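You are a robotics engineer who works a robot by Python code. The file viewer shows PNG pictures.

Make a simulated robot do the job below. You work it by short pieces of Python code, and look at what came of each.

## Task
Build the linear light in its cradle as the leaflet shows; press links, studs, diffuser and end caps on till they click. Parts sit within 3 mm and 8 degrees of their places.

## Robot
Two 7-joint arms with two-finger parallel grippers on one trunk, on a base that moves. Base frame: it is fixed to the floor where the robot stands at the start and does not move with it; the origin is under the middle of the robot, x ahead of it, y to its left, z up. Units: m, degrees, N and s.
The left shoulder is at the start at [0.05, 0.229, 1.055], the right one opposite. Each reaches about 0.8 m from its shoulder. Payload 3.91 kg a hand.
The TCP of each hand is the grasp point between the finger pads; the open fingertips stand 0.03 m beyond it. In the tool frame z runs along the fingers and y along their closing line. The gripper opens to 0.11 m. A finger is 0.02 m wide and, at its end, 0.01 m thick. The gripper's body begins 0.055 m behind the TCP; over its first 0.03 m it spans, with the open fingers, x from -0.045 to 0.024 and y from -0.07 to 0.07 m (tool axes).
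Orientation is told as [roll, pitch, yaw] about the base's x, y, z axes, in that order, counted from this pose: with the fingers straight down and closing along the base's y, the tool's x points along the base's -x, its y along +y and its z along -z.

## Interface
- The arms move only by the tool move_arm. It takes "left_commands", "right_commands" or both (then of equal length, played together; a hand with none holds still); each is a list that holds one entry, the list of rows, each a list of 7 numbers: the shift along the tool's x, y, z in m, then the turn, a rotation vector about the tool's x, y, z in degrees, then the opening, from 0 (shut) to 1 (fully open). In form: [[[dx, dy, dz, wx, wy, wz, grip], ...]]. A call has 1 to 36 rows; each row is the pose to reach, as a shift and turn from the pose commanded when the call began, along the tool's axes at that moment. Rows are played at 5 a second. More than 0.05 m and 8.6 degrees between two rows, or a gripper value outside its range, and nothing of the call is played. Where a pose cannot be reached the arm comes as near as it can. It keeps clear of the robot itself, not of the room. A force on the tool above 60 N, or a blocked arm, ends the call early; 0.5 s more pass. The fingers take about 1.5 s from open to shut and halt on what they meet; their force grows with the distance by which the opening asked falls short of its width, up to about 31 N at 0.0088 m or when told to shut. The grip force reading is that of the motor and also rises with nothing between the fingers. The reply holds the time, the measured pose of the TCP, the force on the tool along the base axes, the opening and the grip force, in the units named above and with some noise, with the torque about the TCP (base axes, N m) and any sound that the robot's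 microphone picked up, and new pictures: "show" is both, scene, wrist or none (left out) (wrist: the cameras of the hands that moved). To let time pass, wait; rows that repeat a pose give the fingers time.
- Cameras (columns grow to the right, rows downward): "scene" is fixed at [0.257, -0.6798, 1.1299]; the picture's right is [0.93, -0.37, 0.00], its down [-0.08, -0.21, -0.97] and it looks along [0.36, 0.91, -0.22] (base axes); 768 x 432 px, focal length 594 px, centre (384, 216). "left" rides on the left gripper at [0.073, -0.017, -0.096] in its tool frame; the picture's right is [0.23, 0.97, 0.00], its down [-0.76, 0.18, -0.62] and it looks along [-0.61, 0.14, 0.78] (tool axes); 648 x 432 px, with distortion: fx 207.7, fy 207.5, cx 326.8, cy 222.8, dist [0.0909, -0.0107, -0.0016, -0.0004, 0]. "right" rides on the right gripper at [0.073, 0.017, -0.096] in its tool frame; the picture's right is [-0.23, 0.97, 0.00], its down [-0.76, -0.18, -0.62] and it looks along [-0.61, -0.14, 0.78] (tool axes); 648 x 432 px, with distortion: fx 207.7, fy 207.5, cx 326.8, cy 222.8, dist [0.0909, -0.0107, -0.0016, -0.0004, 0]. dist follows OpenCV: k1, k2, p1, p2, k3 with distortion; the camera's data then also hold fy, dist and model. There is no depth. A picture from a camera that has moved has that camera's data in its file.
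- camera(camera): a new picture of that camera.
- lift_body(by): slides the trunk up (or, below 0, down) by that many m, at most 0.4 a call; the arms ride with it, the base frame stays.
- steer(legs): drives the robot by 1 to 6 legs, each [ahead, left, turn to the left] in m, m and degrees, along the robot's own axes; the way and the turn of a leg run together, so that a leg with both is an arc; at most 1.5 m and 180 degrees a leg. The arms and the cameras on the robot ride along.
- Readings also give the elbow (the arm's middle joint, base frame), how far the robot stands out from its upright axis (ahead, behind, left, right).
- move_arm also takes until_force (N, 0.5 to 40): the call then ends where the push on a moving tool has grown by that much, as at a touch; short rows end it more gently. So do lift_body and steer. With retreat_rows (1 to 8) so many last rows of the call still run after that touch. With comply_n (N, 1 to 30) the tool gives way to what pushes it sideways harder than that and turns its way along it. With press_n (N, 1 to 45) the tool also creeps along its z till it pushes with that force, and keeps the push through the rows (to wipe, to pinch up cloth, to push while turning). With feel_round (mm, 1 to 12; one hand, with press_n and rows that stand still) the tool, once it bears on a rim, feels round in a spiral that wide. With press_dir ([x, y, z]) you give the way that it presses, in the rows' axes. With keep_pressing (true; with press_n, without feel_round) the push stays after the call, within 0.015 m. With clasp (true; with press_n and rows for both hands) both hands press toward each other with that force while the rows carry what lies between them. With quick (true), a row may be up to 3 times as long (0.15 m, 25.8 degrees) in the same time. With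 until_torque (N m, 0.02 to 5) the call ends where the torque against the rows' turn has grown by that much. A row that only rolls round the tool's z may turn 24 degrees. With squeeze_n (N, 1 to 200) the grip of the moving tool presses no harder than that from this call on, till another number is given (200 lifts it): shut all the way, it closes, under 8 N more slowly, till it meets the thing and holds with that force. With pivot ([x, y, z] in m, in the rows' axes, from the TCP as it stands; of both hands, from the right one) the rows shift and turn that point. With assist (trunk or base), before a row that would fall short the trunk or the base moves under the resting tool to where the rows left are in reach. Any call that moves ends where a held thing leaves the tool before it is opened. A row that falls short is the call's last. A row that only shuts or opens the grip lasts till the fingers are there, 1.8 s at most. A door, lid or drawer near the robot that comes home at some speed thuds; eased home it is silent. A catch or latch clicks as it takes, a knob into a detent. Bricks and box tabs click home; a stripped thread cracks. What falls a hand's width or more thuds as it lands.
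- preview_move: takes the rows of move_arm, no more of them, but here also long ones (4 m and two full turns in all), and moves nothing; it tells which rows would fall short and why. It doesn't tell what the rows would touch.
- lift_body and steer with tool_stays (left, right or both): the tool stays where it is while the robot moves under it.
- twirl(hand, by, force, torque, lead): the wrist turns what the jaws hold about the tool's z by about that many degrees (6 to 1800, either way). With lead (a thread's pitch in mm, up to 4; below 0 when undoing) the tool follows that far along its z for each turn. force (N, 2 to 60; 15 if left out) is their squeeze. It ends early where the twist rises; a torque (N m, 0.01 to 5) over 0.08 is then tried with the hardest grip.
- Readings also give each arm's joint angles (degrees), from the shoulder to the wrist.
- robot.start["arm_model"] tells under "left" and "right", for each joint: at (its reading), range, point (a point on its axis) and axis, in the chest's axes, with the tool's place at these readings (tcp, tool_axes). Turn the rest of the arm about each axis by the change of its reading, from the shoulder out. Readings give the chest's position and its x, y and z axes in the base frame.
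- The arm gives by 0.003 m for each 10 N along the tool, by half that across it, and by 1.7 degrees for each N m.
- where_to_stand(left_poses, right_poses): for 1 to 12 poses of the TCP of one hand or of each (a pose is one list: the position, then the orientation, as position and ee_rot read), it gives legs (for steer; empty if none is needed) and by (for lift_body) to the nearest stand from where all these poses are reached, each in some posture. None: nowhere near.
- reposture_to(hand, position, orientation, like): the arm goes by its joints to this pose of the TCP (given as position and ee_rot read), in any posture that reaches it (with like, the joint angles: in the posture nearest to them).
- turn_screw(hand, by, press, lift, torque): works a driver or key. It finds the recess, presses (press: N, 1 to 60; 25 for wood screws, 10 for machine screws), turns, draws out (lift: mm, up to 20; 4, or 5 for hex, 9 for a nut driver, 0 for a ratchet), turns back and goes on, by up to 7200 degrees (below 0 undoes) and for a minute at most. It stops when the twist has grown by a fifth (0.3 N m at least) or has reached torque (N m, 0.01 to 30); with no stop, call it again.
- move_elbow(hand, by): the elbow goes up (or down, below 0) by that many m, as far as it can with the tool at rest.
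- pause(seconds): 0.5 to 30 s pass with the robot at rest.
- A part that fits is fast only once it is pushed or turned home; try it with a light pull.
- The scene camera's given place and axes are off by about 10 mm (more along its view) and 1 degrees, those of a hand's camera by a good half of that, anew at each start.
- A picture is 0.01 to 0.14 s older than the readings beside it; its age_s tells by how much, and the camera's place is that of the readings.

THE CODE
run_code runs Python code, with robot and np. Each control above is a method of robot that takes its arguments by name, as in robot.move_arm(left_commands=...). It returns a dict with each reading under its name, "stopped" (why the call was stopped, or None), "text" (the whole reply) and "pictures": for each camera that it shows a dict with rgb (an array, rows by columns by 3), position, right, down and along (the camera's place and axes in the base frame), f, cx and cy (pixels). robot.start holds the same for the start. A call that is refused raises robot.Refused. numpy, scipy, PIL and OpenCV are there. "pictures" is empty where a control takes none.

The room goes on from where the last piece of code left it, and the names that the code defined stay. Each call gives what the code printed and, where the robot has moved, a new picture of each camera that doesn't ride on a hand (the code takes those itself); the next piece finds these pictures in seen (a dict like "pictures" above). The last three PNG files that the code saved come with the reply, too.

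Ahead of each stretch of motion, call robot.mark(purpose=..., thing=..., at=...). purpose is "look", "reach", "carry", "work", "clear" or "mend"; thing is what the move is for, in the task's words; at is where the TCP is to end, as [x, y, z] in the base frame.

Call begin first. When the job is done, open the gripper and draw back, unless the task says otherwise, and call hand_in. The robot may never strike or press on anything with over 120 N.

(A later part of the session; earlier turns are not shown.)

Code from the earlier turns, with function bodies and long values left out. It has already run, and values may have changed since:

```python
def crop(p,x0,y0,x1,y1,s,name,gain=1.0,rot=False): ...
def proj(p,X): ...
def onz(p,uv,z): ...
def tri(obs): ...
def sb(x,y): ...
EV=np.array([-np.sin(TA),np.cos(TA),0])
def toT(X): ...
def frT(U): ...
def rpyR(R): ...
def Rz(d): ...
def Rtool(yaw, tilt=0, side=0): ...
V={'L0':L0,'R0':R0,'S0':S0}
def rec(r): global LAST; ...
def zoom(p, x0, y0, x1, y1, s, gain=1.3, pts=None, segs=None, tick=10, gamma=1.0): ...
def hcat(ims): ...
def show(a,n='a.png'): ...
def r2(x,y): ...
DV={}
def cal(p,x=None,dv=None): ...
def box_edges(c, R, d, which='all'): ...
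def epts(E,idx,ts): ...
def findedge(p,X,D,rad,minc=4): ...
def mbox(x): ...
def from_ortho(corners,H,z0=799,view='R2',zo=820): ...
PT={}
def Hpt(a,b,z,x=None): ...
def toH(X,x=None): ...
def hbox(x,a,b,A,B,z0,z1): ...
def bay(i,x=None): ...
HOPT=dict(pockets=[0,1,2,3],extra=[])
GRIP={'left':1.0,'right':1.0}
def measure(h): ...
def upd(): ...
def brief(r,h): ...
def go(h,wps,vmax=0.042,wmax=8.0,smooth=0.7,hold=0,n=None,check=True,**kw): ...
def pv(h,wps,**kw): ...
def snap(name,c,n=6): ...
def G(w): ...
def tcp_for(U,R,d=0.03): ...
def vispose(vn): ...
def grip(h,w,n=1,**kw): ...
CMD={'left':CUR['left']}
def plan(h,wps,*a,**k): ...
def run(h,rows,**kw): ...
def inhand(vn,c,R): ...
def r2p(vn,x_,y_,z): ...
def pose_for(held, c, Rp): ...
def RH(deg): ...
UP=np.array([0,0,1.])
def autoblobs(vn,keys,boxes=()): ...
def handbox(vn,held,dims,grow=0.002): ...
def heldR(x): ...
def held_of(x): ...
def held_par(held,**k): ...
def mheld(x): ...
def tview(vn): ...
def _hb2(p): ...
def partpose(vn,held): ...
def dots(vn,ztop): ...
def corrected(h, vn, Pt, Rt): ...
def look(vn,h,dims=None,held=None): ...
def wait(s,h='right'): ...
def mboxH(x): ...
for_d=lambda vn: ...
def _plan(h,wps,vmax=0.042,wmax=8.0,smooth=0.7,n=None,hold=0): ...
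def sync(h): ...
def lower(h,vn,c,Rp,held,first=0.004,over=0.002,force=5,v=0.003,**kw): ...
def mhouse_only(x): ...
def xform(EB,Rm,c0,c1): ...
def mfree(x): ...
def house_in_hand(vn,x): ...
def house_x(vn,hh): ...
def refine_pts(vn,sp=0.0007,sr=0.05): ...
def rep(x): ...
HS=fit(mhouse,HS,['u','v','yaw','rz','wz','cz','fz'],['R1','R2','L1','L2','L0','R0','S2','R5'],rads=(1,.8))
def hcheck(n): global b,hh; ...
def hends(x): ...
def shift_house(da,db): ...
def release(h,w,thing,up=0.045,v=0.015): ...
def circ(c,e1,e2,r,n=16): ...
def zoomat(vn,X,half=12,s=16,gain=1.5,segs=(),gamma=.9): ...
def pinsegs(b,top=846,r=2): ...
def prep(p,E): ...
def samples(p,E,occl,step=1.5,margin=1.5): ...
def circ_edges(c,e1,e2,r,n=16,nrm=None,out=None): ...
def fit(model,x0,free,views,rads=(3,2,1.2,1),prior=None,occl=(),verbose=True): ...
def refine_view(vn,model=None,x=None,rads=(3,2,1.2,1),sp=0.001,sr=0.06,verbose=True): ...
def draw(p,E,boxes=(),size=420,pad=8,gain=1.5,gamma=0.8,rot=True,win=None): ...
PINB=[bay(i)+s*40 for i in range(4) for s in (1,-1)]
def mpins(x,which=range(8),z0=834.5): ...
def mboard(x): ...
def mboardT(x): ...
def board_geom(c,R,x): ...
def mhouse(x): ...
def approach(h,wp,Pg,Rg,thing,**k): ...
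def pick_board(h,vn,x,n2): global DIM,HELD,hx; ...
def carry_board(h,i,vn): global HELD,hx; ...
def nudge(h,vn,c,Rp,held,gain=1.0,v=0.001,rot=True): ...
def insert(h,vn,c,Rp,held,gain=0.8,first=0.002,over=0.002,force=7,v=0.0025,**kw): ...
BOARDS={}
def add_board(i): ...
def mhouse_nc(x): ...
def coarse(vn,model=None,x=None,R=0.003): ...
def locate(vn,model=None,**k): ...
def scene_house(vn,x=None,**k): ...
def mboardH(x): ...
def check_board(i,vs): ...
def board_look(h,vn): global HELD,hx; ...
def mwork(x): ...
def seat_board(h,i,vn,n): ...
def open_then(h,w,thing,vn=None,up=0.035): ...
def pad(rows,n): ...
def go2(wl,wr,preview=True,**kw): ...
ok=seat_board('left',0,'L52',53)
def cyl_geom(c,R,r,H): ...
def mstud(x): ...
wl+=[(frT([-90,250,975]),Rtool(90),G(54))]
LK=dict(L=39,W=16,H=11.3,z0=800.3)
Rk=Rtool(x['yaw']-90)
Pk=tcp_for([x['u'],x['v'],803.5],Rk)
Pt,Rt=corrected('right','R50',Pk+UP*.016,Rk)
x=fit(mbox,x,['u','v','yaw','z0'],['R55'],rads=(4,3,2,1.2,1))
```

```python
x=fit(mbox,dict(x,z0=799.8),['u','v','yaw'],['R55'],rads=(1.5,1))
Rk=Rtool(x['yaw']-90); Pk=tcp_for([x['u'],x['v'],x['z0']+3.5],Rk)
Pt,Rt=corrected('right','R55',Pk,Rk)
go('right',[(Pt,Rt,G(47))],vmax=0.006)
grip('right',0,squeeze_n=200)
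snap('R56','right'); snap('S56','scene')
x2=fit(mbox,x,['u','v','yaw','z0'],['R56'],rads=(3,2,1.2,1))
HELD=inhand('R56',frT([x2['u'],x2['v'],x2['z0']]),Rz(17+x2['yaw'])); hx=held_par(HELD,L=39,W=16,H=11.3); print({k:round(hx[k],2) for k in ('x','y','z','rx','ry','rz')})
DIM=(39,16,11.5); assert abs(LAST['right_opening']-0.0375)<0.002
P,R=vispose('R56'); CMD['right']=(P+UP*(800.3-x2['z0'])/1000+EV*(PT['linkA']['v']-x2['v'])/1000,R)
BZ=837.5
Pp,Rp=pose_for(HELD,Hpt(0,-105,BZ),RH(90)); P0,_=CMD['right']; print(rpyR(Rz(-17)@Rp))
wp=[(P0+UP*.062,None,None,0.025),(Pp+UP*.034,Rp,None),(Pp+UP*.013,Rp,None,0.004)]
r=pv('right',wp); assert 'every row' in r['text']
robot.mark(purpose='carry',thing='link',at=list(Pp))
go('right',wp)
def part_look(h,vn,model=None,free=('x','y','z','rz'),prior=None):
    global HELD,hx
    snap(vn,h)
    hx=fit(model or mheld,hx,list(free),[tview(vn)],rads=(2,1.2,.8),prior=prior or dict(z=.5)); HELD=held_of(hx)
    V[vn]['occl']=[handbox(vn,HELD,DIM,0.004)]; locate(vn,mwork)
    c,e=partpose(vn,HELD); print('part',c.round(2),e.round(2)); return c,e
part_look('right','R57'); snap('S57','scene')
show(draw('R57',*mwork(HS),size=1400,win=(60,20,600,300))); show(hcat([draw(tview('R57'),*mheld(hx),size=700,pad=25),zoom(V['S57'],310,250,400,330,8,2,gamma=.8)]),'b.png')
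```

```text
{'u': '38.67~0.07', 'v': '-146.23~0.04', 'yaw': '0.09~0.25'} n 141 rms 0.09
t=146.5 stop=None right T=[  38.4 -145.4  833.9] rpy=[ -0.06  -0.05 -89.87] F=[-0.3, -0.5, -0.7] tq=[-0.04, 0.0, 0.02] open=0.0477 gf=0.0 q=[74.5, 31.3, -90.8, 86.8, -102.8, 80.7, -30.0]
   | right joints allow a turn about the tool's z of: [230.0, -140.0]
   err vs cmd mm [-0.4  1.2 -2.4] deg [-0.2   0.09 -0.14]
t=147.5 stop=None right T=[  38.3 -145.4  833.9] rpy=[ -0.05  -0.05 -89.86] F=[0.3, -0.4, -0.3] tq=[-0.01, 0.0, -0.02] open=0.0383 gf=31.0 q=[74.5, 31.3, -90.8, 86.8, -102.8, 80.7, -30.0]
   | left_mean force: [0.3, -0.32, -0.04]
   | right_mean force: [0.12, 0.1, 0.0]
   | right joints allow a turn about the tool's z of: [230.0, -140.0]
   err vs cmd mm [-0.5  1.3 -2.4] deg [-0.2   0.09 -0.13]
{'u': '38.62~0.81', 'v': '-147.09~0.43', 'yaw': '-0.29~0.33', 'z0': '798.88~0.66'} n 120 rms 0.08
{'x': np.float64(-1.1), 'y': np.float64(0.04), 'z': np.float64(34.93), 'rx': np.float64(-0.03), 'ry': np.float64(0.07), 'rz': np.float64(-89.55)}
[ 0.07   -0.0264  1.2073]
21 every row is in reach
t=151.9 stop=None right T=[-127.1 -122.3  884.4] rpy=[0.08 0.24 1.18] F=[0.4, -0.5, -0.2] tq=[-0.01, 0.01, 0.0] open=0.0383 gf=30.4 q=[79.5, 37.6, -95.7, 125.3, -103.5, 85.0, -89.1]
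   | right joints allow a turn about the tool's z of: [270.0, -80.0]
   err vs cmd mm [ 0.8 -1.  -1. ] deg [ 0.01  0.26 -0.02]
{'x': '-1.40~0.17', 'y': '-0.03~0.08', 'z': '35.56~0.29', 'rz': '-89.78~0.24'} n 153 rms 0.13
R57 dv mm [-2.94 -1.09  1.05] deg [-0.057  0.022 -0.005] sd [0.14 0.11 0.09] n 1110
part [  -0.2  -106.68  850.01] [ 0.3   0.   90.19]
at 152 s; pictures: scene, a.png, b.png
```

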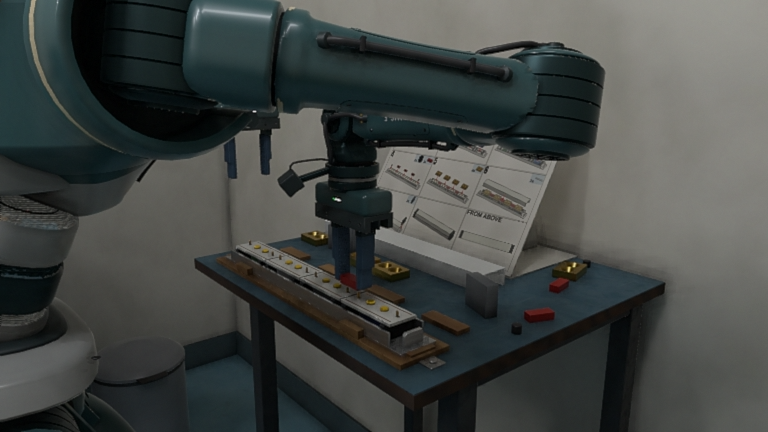

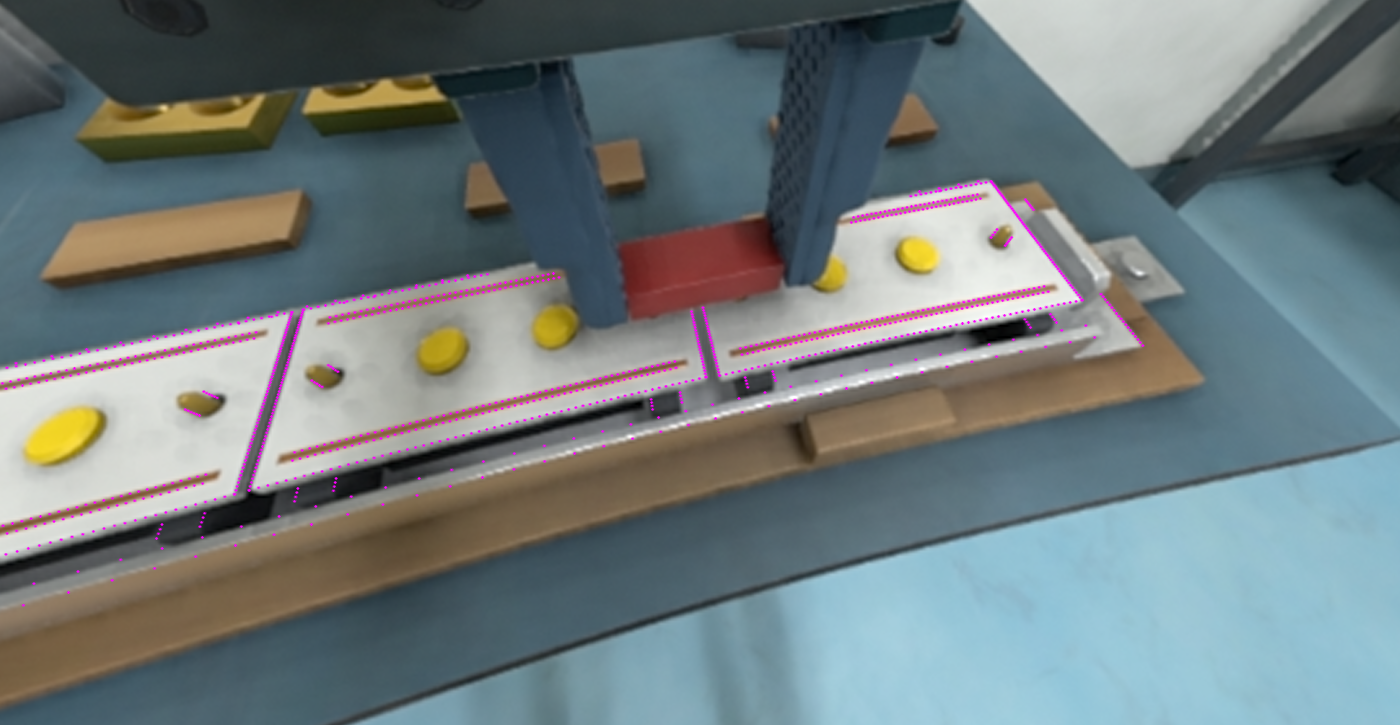

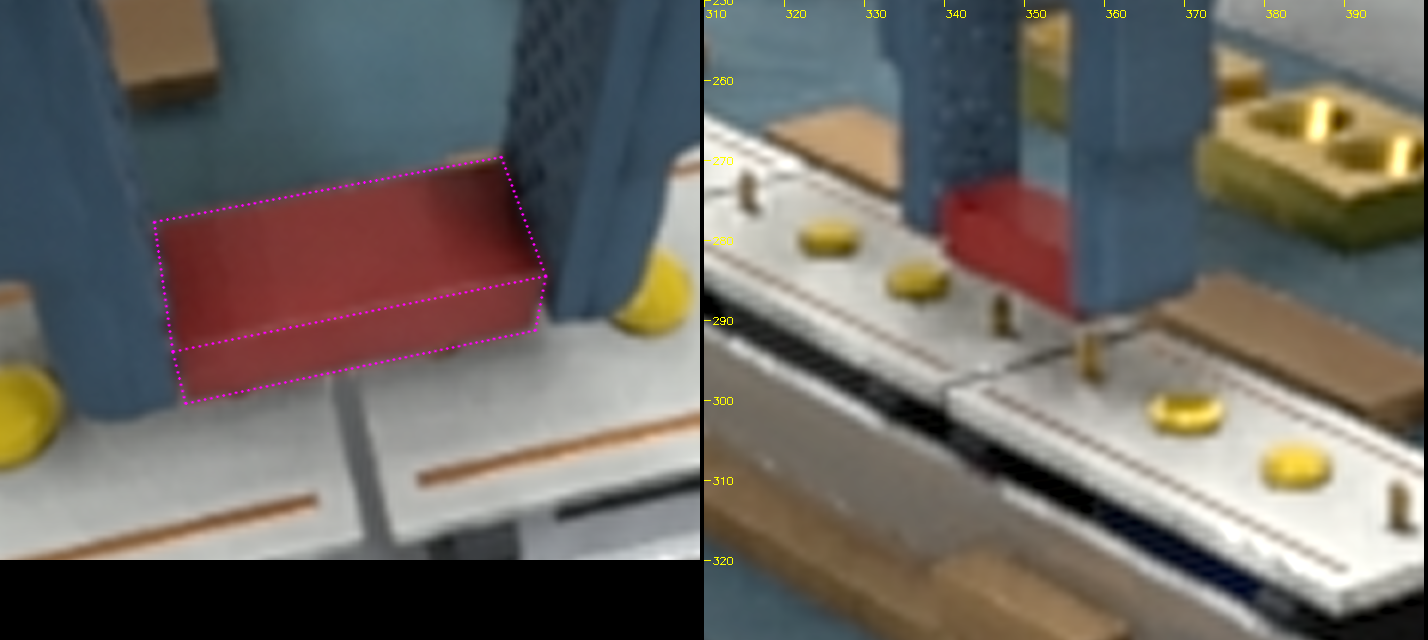

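```python
def finger_boxes(vn):
    P,R=vispose(vn); w=V[vn]['open']/2; B=[(P+R@[-.01,0,-.075],R,np.array([.072,.16,.046]))]
    for s in (-1,1):
        B.append((P+R@[0,s*(w+.0055),-.012],R,np.array([.0215,.0115,.085]))); B.append((P+R@[0,s*(w+.009),-.024],R,np.array([.0225,.018,.064])))
    return B
def mlocal(b0,rad=75):
    def f(x):
        E,B=mwork(x); out=[]
        for e in E:
            A,Bq=toH(e[0]),toH(e[1])
            if abs(A[1]-Bq[1])>5:
                lo,hi=max(min(A[1],Bq[1]),b0-rad),min(max(A[1],Bq[1]),b0+rad)
                if hi-lo<5: continue
                t=lambda v:e[0]+(e[1]-e[0])*(v-A[1])/(Bq[1]-A[1]); out.append((t(lo),t(hi))+tuple(e[2:]))
            elif abs(A[1]-b0)<rad: out.append(e)
        return out,B
    return f
def locate_scene(sn,vn,b0,extra=()):
    V[sn]['occl']=finger_boxes(vn)+list(V[vn].get('occl',[]))+list(extra); DV[sn]=np.zeros(6); refine_view(sn,mlocal(b0),rads=(1.5,1,.8),sp=0.001,sr=0.001); V[sn]['occl']=finger_boxes(vn)
def mheldW(vn,geom):
    P,R=vispose(vn)
    def f(x):
        c,Rp=held_of(x); return geom(P+R@c,R@Rp,x)
    return f
def box_geom(c,R,x):
    b=(c+R[:,2]*x['H']/2000,R,np.array([x['L'],x['W'],x['H']])/1000); return box_edges(*b),[b]
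def wview(vn):
    p=dict(cal(vn)); p['occl']=[]; return p
locate_scene('S57','R57',-105)
h2=fit(mheldW('R57',box_geom),hx,['x','y','z','rz','L','W','H'],[wview('R57'),cal('S57')],rads=(2,1.2,.8))
print(partpose('R57',held_of(h2)))
show(hcat([draw('S57',*mlocal(-105)(HS),size=900,gain=2),draw('S57',*mheldW('R57',box_geom)(h2),size=600,gain=2,pad=12)]))
```

```text
S57 dv mm [-0.32  0.3   0.84] deg [ 0. -0.  0.] sd [0.3  0.85 0.35] n 322
{'x': '-0.18~0.16', 'y': '0.25~0.31', 'z': '33.40~0.24', 'rz': '-89.94~0.23', 'L': '38.33~0.68', 'W': '15.67~0.14', 'H': '10.93~0.18'} n 172 rms 0.12
(array([  -1.4195, -106.4179,  852.1726]), array([ 0.3033,  0.0038, 90.3615]))
at 152 s; pictures: a.png
```

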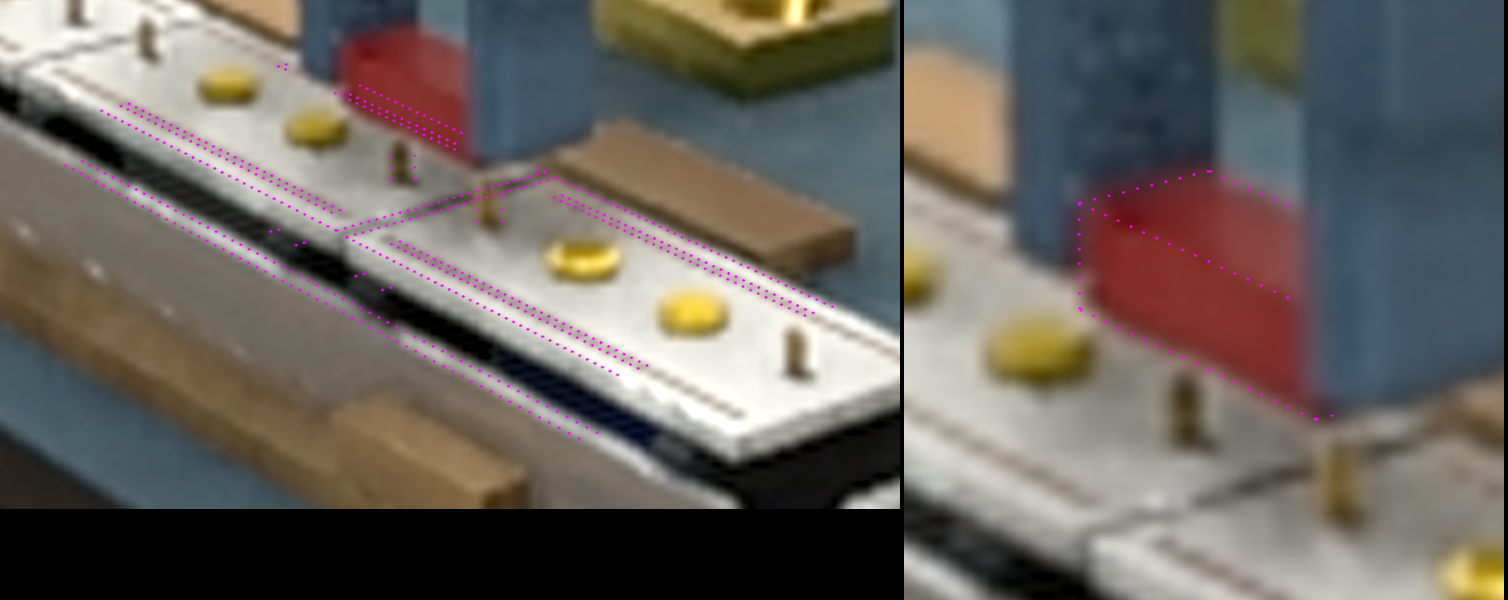

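```python
hx=dict(h2); hx.update(x=-0.4,y=0.1,z=33.8,L=38.5,W=15.7,H=11.0); HELD=held_of(hx)
def part_look(h,vn,model=None,free=('x','y','rz')):
    global HELD,hx
    snap(vn,h)
    hx=fit(model or mheld,hx,list(free),[tview(vn)],rads=(2,1.2,.8)); HELD=held_of(hx)
    V[vn]['occl']=[handbox(vn,HELD,DIM,0.004)]; locate(vn,mwork)
    c,e=partpose(vn,HELD); print('part',c.round(2),e.round(2)); return c,e
Pn,Rn=nudge('right','R57',Hpt(0,-105,847.8),RH(90),HELD,0.85)
go('right',[(Pn,Rn,None)],vmax=0.0015)
c,e=part_look('right','R58')
if np.hypot(c[0],c[1]+105)<1.2:
    insert('right','R58',Hpt(0,-105,BZ),RH(90),HELD,0.7,force=6)
    part_look('right','R59'); snap('S59','scene')
    show(hcat([zoom(V['R59'],260,130,400,240,6,1.6,tick=0)[::-1,::-1],zoom(V['S59'],320,260,390,330,10,2,gamma=.8)]))
```

```text
t=153.1 stop=None right T=[-128.  -121.6  881.3] rpy=[0.07 0.31 1.2 ] F=[0.1, -1.2, 0.2] tq=[0.0, -0.01, -0.02] open=0.0383 gf=31.3 q=[79.2, 37.4, -95.9, 124.8, -104.0, 84.8, -89.2]
   | right joints allow a turn about the tool's z of: [270.0, -80.0]
   err vs cmd mm [-1.  -1.5 -0.2] deg [-0.02  0.59  0.3 ]
{'x': '-0.37~0.04', 'y': '0.08~0.07', 'rz': '-90.03~0.20'} n 151 rms 0.12
R58 dv mm [ 0.8  -1.04  0.99] deg [-0.033 -0.045 -0.027] sd [0.14 0.1  0.09] n 1084
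part [  -0.27 -105.81  848.27] [ 0.34  0.   90.46]
t=155.2 stop=stopped in row 8 (right hand): the force on the tool changed by as much as was asked; the commanded pose now lies on the row's line, as far along as the tool got right T=[-127.7 -119.7  872.1] rpy=[ 0.01 -0.17  0.73] F=[-1.0, 1.3, -1.5] tq=[-0.09, 0.08, -0.02] open=0.0383 gf=30.7 q=[78.1, 37.0, -96.8, 124.5, -105.9, 84.1, -88.4]
   | right joints allow a turn about the tool's z of: [270.0, -80.0]
   | heard: snap
   | stopped in row 8 (right hand): the force on the tool changed by as much as was asked; the commanded pose now lies on the row's line, as far along as the tool got
   err vs cmd mm [-0.7 -0.2  3.4] deg [-0.07  0.35  0.15]
{'x': '-0.36~0.03', 'y': '0.09~0.07', 'rz': '-90.07~0.17'} n 151 rms 0.1
R59 dv mm [-0.57 -1.29  0.6 ] deg [-0.006 -0.006 -0.017] sd [0.12 0.09 0.08] n 1051
part [  -0.56 -104.56  838.99] [-0.14  0.01 90.05]
at 155 s; pictures: scene, a.png
```

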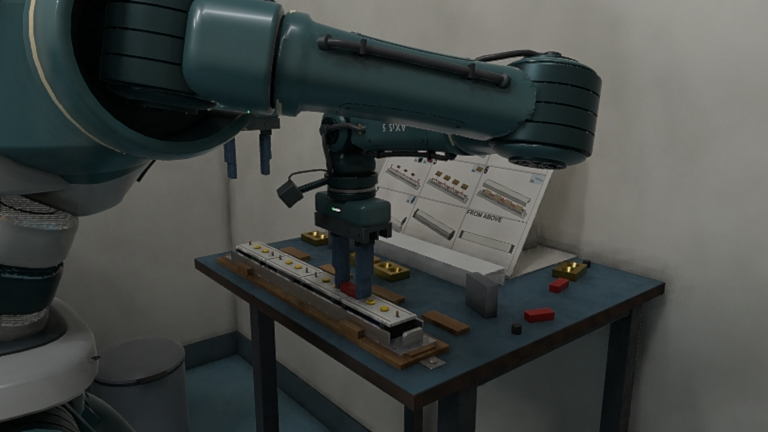

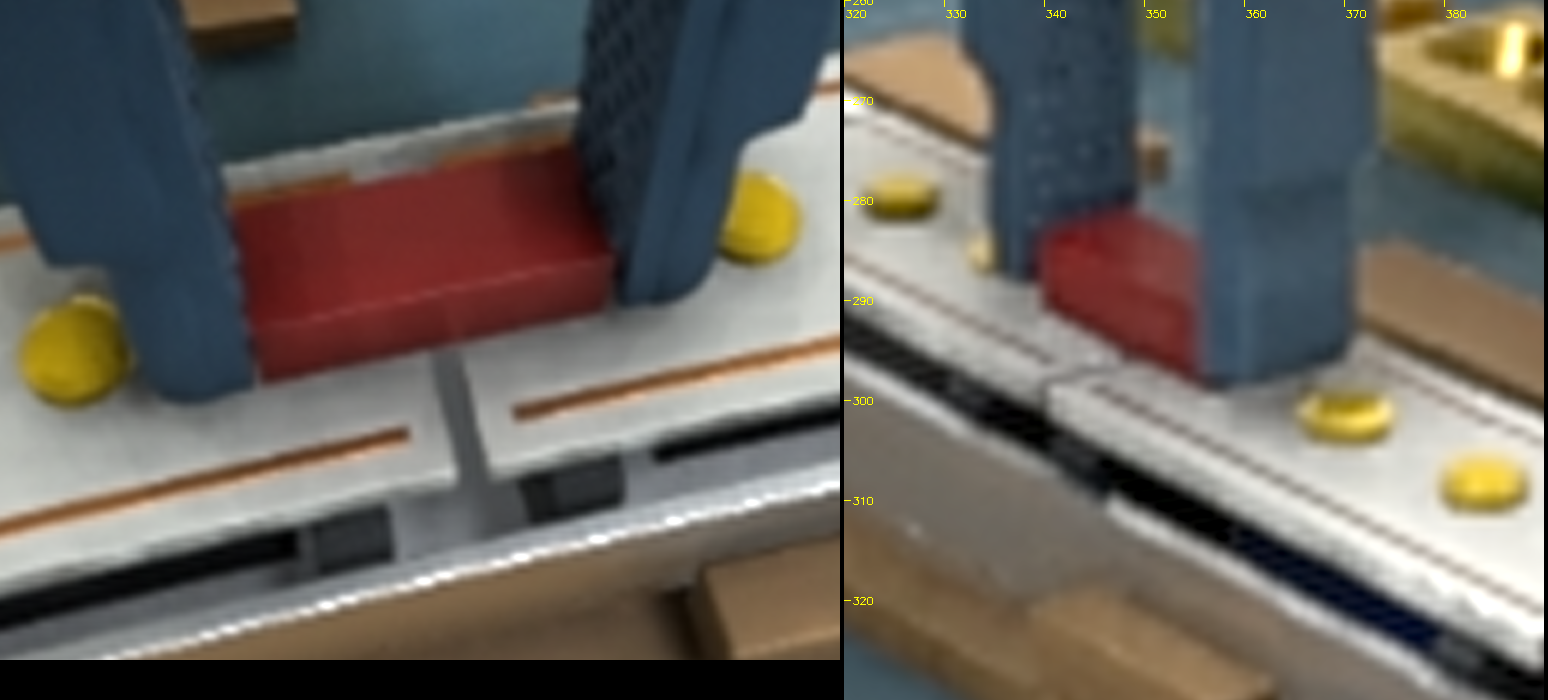

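```python
def vert(h,dz,step,**kw):
    n=max(2,int(round(abs(dz)/step))); R=CMD[h][1]; d=R.T@UP
    return run(h,[[*map(float,d*dz*(k+1)/n),0,0,0,GRIP[h]] for k in range(n)],**kw)
vert('right',-0.006,0.0015,until_force=12)
part_look('right','R60')
vert('right',0.003,0.0006,until_force=1.6)
part_look('right','R61')
```

```text
t=156.6 stop=stopped in row 4 (right hand): the force on the tool changed by as much as was asked; the commanded pose now lies on the row's line, as far along as the tool got right T=[-127.7 -119.6  872.1] rpy=[-0.08 -0.16  0.71] F=[-1.4, -3.0, 1.7] tq=[-0.07, 0.07, -0.03] open=0.0383 gf=31.2 q=[78.1, 36.9, -96.7, 124.4, -105.9, 84.2, -88.4]
   | right joints allow a turn about the tool's z of: [270.0, -80.0]
   | stopped in row 4 (right hand): the force on the tool changed by as much as was asked; the commanded pose now lies on the row's line, as far along as the tool got
   err vs cmd mm [0.  0.1 6. ] deg [-0.09  0.01 -0.03]
{'x': '-0.36~0.03', 'y': '0.08~0.07', 'rz': '-90.06~0.17'} n 151 rms 0.1
R60 dv mm [-0.61 -1.33  0.59] deg [-0.003 -0.004 -0.009] sd [0.12 0.1  0.08] n 1051
part [  -0.55 -104.55  838.99] [-0.12  0.09 90.01]
t=157.7 stop=stopped in row 3 (right hand): the force on the tool changed by as much as was asked; the commanded pose now lies on the row's line, as far along as the tool got right T=[-127.7 -119.7  872. ] rpy=[-0.01  0.12  0.73] F=[-3.8, -0.7, -0.7] tq=[-0.08, 0.03, -0.02] open=0.0383 gf=30.7 q=[78.1, 36.9, -96.7, 124.2, -105.6, 84.2, -88.7]
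   | right joints allow a turn about the tool's z of: [270.0, -80.0]
   | stopped in row 3 (right hand): the force on the tool changed by as much as was asked; the commanded pose now lies on the row's line, as far along as the tool got
   err vs cmd mm [-0.1 -0.1 -3.1] deg [0.07 0.28 0.02]
{'x': '-0.36~0.03', 'y': '0.09~0.08', 'rz': '-90.06~0.17'} n 151 rms 0.1
R61 dv mm [-0.41 -1.12  0.71] deg [-0.061 -0.094  0.022] sd [0.12 0.1  0.08] n 1053
part [  -0.55 -104.57  839.01] [ 0.11  0.09 90.07]
at 158 s; pictures: scene
```

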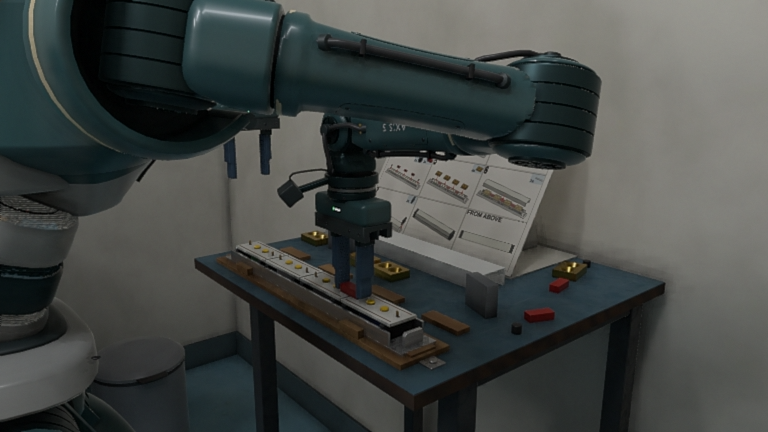

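```python
wp=open_then('right',44,'link','R61',up=0.04)
def add_link(b): HOPT['extra'].append(lambda:hbox(HS,0,b,17,40,837.5,849.8)); HOPT['pins']=[i for i in HOPT['pins'] if abs(PINB[i]-b)>20]
add_link(-105)
LK=dict(L=38.5,W=15.7,H=11.0,z0=801.0)
for k in ('linkB','linkC'): PT[k].update(LK)
x=PT['linkB']; Rk=Rtool(x['yaw']); Pk=tcp_for([x['u'],x['v'],804.5],Rk)
wp+=[(frT([-10,-235,918]),Rtool(-12),G(34)),(Pk+UP*.06,Rk,G(30),0.03),(Pk+UP*.04,Rk,G(30),0.015),(Pk+UP*.016,Rk,G(30),0.007)]
approach('right',wp,Pk,Rk,'link')
snap('R62','right'); x=fit(mbox,x,['u','v','yaw','z0'],['R62'],rads=(5,3,2,1.2,1)); print(PT['linkB'])
show(draw('R62',*mbox(x),size=800,pad=55))
```

```text
t=158.2 stop=None right T=[-125.4 -120.1  872.2] rpy=[ 0.22 -0.16  0.76] F=[-0.2, -0.3, 0.3] tq=[0.0, -0.01, 0.03] open=0.0442 gf=0.0 q=[78.1, 37.1, -96.6, 124.2, -105.8, 84.0, -88.8]
   | left_mean force: [0.04, -0.12, -0.03]
   | right_mean force: [-1.27, -0.46, 0.09]
   | right joints allow a turn about the tool's z of: [270.0, -80.0]
   err vs cmd mm [ 2.3  0.9 -0.7] deg [ 0.25 -0.24 -0.  ]
16 every row is in reach
t=161.7 stop=None right T=[  78.6 -274.2  850. ] rpy=[  0.09  -0.35 -21.06] F=[-0.8, -0.5, 0.3] tq=[-0.01, -0.01, -0.01] open=0.0299 gf=0.2 q=[78.2, 44.2, -92.6, 80.9, -97.1, 78.0, -117.8]
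   | right joints allow a turn about the tool's z of: [290.0, -50.0]
   err vs cmd mm [ 0.3  0.6 -0.5] deg [-0.04 -0.36  0.25]
{'u': '74.77~0.17', 'v': '-271.61~0.12', 'yaw': '-21.23~0.18', 'z0': '807.54~0.48'} n 121 rms 0.16
{'u': np.float64(78.31060099274723), 'v': np.float64(-274.7028351297609), 'yaw': np.float64(-21.307068154625068), 'L': 38.5, 'W': 15.7, 'z0': 801.0, 'H': 11.0}
at 162 s; pictures: scene, a.png
```

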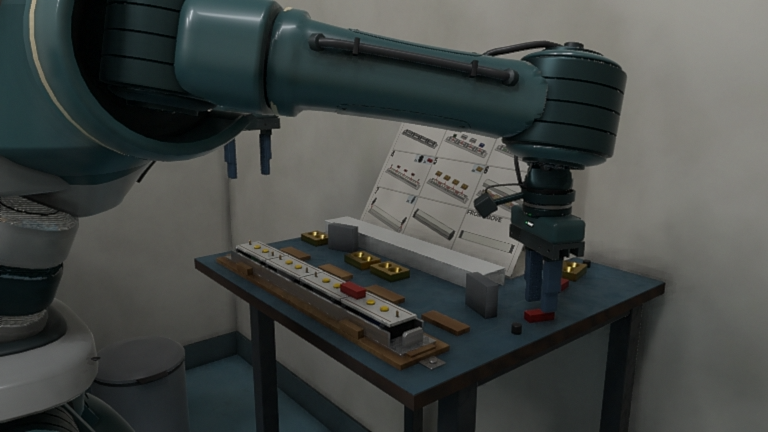

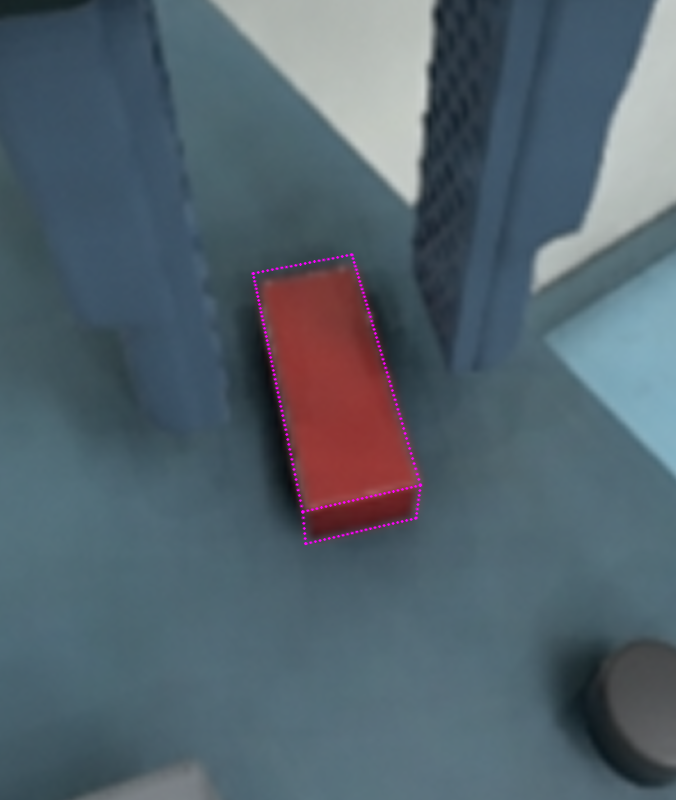

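```python
def fit_on_table(model,x0,vn,free=('u','v','yaw')):
    best=None
    for du,dv in ((0,0),(1.5,0),(-1.5,0),(0,1.5),(0,-1.5)):
        x=fit(model,dict(x0,u=x0['u']+du,v=x0['v']+dv),list(free),[vn],rads=(2.5,1.5,1),verbose=False)
        p=cal(vn); E,B=model(x); idx,ts=samples(p,E,B); X,D=epts(prep(p,E),idx,ts); q,n,w=findedge(p,X,D,1); e=((proj(p,X)-q)*n).sum(1); sc=(w*np.exp(-e**2/.18)).sum()
        if best is None or sc>best[0]: best=(sc,x)
    return fit(model,best[1],list(free)+['z0'],[vn],rads=(1.2,1),prior=dict(z0=.4))
x=fit_on_table(mbox,PT['linkB'],'R62')
show(draw('R62',*mbox(x),size=500,pad=25))
assert np.hypot(x['u']-PT['linkB']['u'],x['v']-PT['linkB']['v'])<3
def pick_link(h,vn,x,n2,tilt=0):
    global HELD,hx,DIM
    Rk=Rtool(x['yaw'],tilt); Pk=tcp_for([x['u'],x['v'],x['z0']+3+tilt*.17],Rk)
    Pt,Rt=corrected(h,vn,Pk,Rk)
    go(h,[(Pt,Rt,G(26))],vmax=0.006)
    grip(h,0,squeeze_n=200)
    snap(n2,h); snap('S'+n2[1:],'scene'); x2=fit_on_table(mbox,x,n2)
    HELD=inhand(n2,frT([x2['u'],x2['v'],x2['z0']]),Rz(17+x2['yaw'])); hx=held_par(HELD,L=38.5,W=15.7,H=11.0); print({k:round(hx[k],2) for k in ('x','y','z','rx','ry','rz')})
    DIM=(39,16,11.5); assert abs(LAST[h+'_opening']-0.0148)<0.0015
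    P,R=vispose(n2); CMD[h]=(P+UP*(801-x2['z0'])/1000,R)
pick_link('right','R62',x,'R63')
BZ=838.5
Pp,Rp=pose_for(HELD,Hpt(0,0,BZ),RH(-90)); P0,_=CMD['right']
wp=[(P0+UP*.06,None,None,0.025),(frT([-20,-170,915]),Rtool(-55),None),(Pp+UP*.036,Rp,None),(Pp+UP*.012,Rp,None,0.004)]
r=pv('right',wp); assert 'every row' in r['text']
robot.mark(purpose='carry',thing='link',at=list(Pp))
go('right',wp)
c,e=part_look('right','R64'); snap('S64','scene'); locate_scene('S64','R64',0)
h2=fit(mheldW('R64',box_geom),hx,['x','y','z'],[wview('R64'),cal('S64')],rads=(2,1.2,.8)); print(partpose('R64',held_of(h2)))
show(hcat([draw('R64',*mwork(HS),size=900,win=(200,0,480,290)),draw(tview('R64'),*mheld(hx),size=600,pad=25)]),'b.png')
show(draw('S64',*mheldW('R64',box_geom)(h2),size=600,gain=2,pad=15),'c.png')
```

```text
{'u': '76.96~0.11', 'v': '-272.78~0.07', 'yaw': '-21.14~0.22', 'z0': '801.34~0.26'} n 117 rms 0.21
t=162.8 stop=None right T=[  77.  -273.4  834.7] rpy=[  0.18   0.21 -21.39] F=[0.3, 0.4, 0.0] tq=[0.04, 0.02, -0.03] open=0.0271 gf=0.1 q=[76.6, 43.5, -92.9, 79.7, -97.4, 76.4, -118.0]
   | right joints allow a turn about the tool's z of: [290.0, -50.0]
   err vs cmd mm [ 0.3  0.4 -0.6] deg [ 0.29 -0.28 -0.03]
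t=163.6 stop=None right T=[  76.9 -273.5  834.7] rpy=[  0.18   0.2  -21.4 ] F=[-0.4, 0.2, -0.4] tq=[0.0, -0.01, -0.02] open=0.0151 gf=31.0 q=[76.6, 43.6, -92.9, 79.7, -97.4, 76.4, -118.0]
   | left_mean force: [-0.39, 0.38, 0.11]
   | right_mean force: [-0.16, 0.03, -0.05]
   | right joints allow a turn about the tool's z of: [290.0, -50.0]
   err vs cmd mm [ 0.2  0.2 -0.6] deg [ 0.29 -0.29 -0.04]
{'u': '78.24~0.13', 'v': '-273.22~0.14', 'yaw': '-21.15~0.33', 'z0': '801.60~0.33'} n 77 rms 0.19
{'x': np.float64(-0.72), 'y': np.float64(0.48), 'z': np.float64(33.5), 'rx': np.float64(0.22), 'ry': np.float64(-0.25), 'rz': np.float64(-0.2)}
19 every row is in reach
t=167.7 stop=None right T=[-127.6  -14.4  883.4] rpy=[  0.26   0.32 -89.28] F=[0.3, -0.4, 0.2] tq=[0.02, -0.03, 0.0] open=0.015 gf=31.4 q=[77.4, 16.4, -92.6, 111.8, -103.7, 88.6, 8.5]
   | right joints allow a turn about the tool's z of: [170.0, -180.0]
   err vs cmd mm [ 1.2  1.3 -0.6] deg [ 0.06 -0.04  0.17]
{'x': '-0.82~0.06', 'y': '0.23~0.05', 'rz': '0.01~0.18'} n 95 rms 0.13
R64 dv mm [-0.47 -0.38  0.8 ] deg [ 0.029 -0.031 -0.003] sd [0.19 0.21 0.12] n 477
part [  0.68   0.82 850.43] [  0.15   0.1  -89.99]
S64 dv mm [ 0.31 -0.14  0.24] deg [ 0.  0. -0.] sd [0.29 0.89 0.34] n 262
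{'x': '-1.24~0.12', 'y': '0.10~0.06', 'z': '34.19~0.18'} n 97 rms 0.14
(array([  0.5575,   0.4053, 849.7402]), array([  0.1471,   0.1026, -89.9864]))
at 168 s; pictures: scene, a.png, b.png, c.png
```

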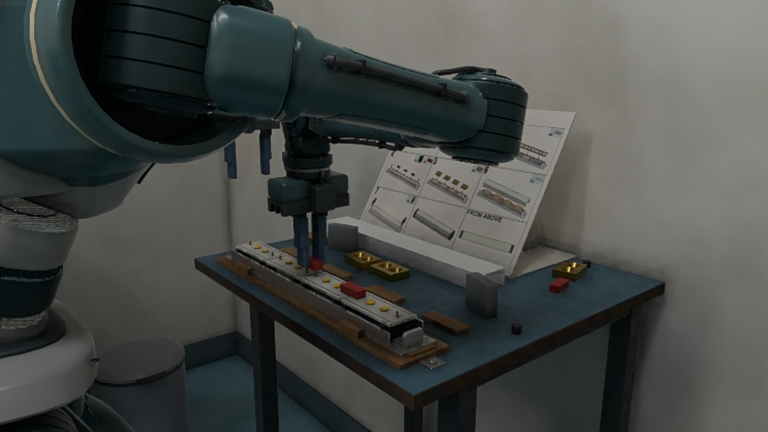

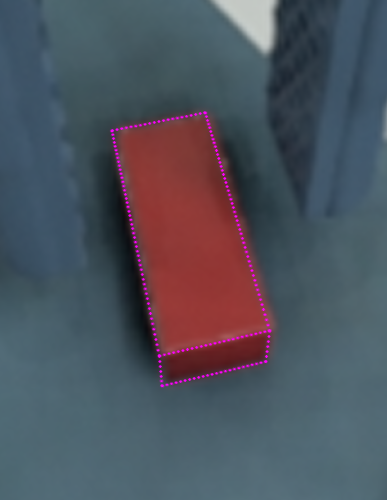

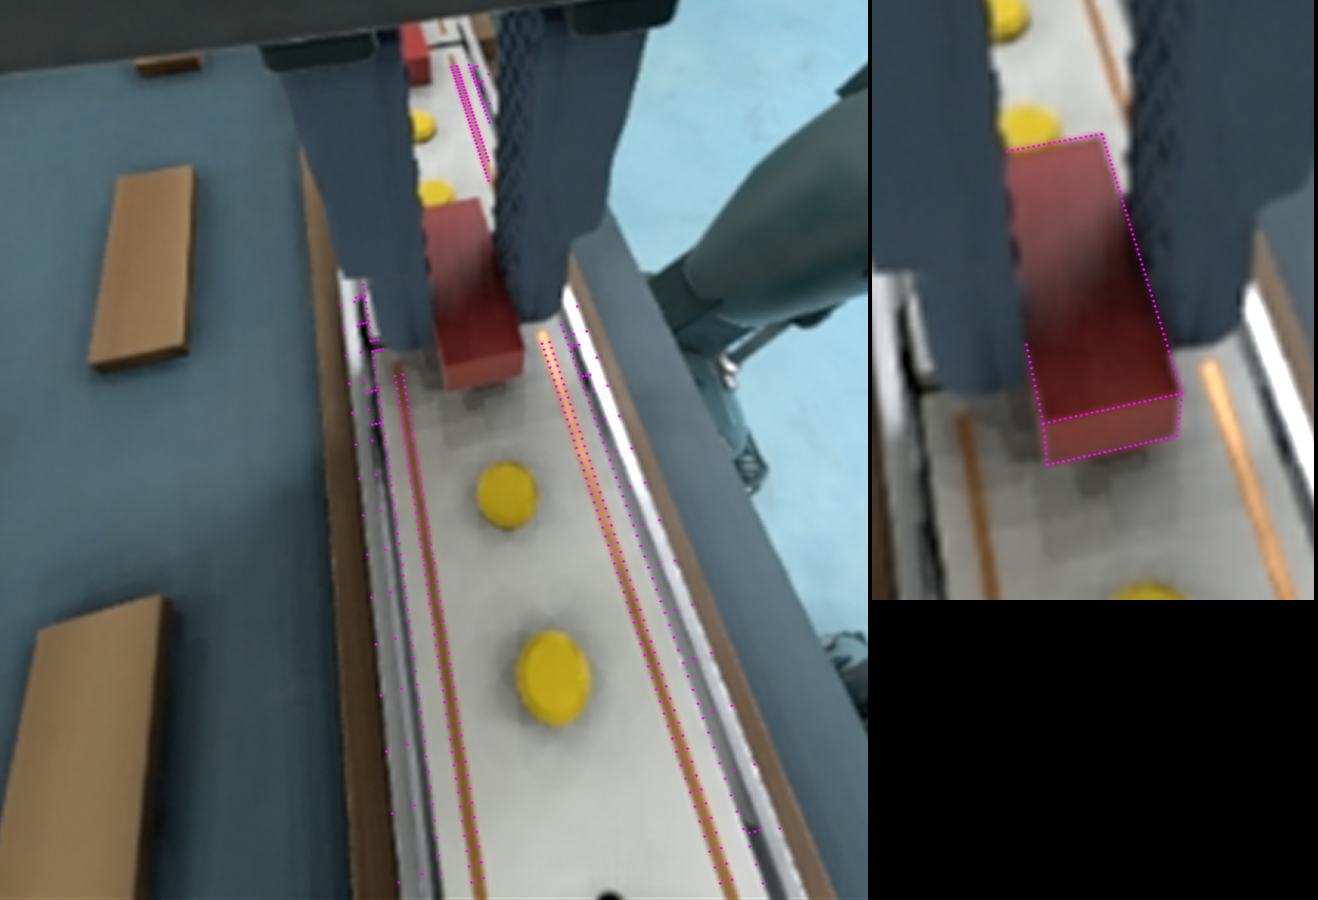

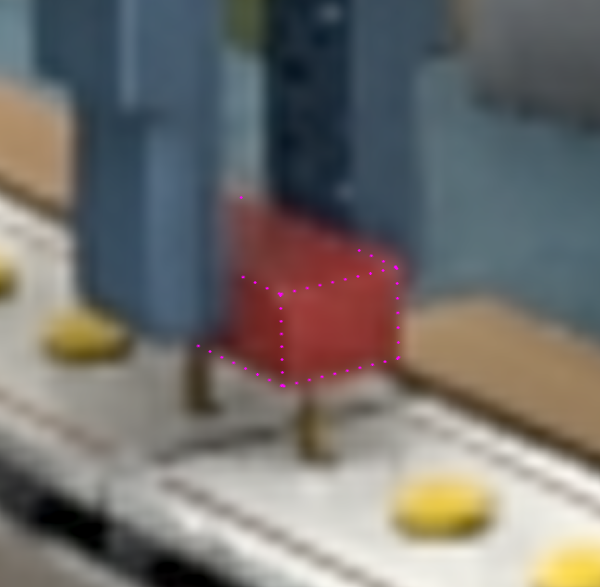

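```python
import inspect
r=insert('right','R64',Hpt(0,0,BZ),RH(-90),HELD,0.7,force=6)
print(r['text'])
c,e=part_look('right','R65')
show(hcat([zoom('R65')]) ) if False else None
```

```text
t=170.1 stop=stopped in row 9 (right hand): the force on the tool changed by as much as was asked; the commanded pose now lies on the row's line, as far along as the tool got right T=[-128.4  -14.8  872.6] rpy=[  0.23   0.31 -89.3 ] F=[-0.6, 0.8, -3.1] tq=[-0.02, 0.0, -0.05] open=0.015 gf=30.8 q=[76.3, 16.4, -93.6, 111.3, -105.1, 87.6, 8.3]
   | right joints allow a turn about the tool's z of: [170.0, -180.0]
   | heard: snap
   | stopped in row 9 (right hand): the force on the tool changed by as much as was asked; the commanded pose now lies on the row's line, as far along as the tool got
   err vs cmd mm [0.8 1.5 2.5] deg [ 0.13 -0.11  0.15]
t: 170.1
left_position: [0.4182, 0.3951, 0.9727]
left_ee_rot: [0.2, 0.2, 106.9]
left_wrist_force: [0.1, -0.7, 0.4]
left_torque: [0.04, 0.02, 0.03]
left_opening: 0.0539
left_grip_force: 0.1
left_joint angles: [102.1, 64.8, -101.6, 119.9, -85.7, 86.8, -39.0]
left_elbow: [0.1596, 0.5446, 1.1787]
right_position: [0.4609, 0.1283, 0.8722]
right_ee_rot: [0.1, 0.3, -72.4]
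right_wrist_force: [-0.6, 0.8, -3.1]
right_torque: [-0.02, 0.0, -0.05]
right_opening: 0.015
right_grip_force: 30.8
right_joint angles: [76.3, 16.4, -93.6, 111.3, -105.1, 87.6, 8.3]
right_elbow: [0.5769, -0.1484, 1.0815]
right joints allow a turn about the tool's z of: [170.0, -180.0]
trunk travel left (down, up): [-0.372, 0.131]
robot x, y, heading: [0.1456, 0.01, 20.4]
stands out: [0.445, 0.295, 0.566, 0.349]
chest position: [0.1476, 0.0087, 1.1527]
chest axes: [[0.9373, 0.3485, -0.0001], [-0.3485, 0.9373, -0.0001], [0.0, 0.0001, 1.0]]
heard: snap
stopped in row 9 (right hand): the force on the tool changed by as much as was asked; the commanded pose now lies on the row's line, as far along as the tool got
{'x': '-0.74~0.06', 'y': '0.14~0.05', 'rz': '-0.38~0.21'} n 97 rms 0.12
R65 dv mm [-0.86 -0.34 -0.33] deg [ 0.043 -0.037  0.029] sd [0.17 0.19 0.1 ] n 433
part [ -0.02   0.58 839.01] [  0.11   0.1  -89.6 ]
at 170 s; pictures: scene
```

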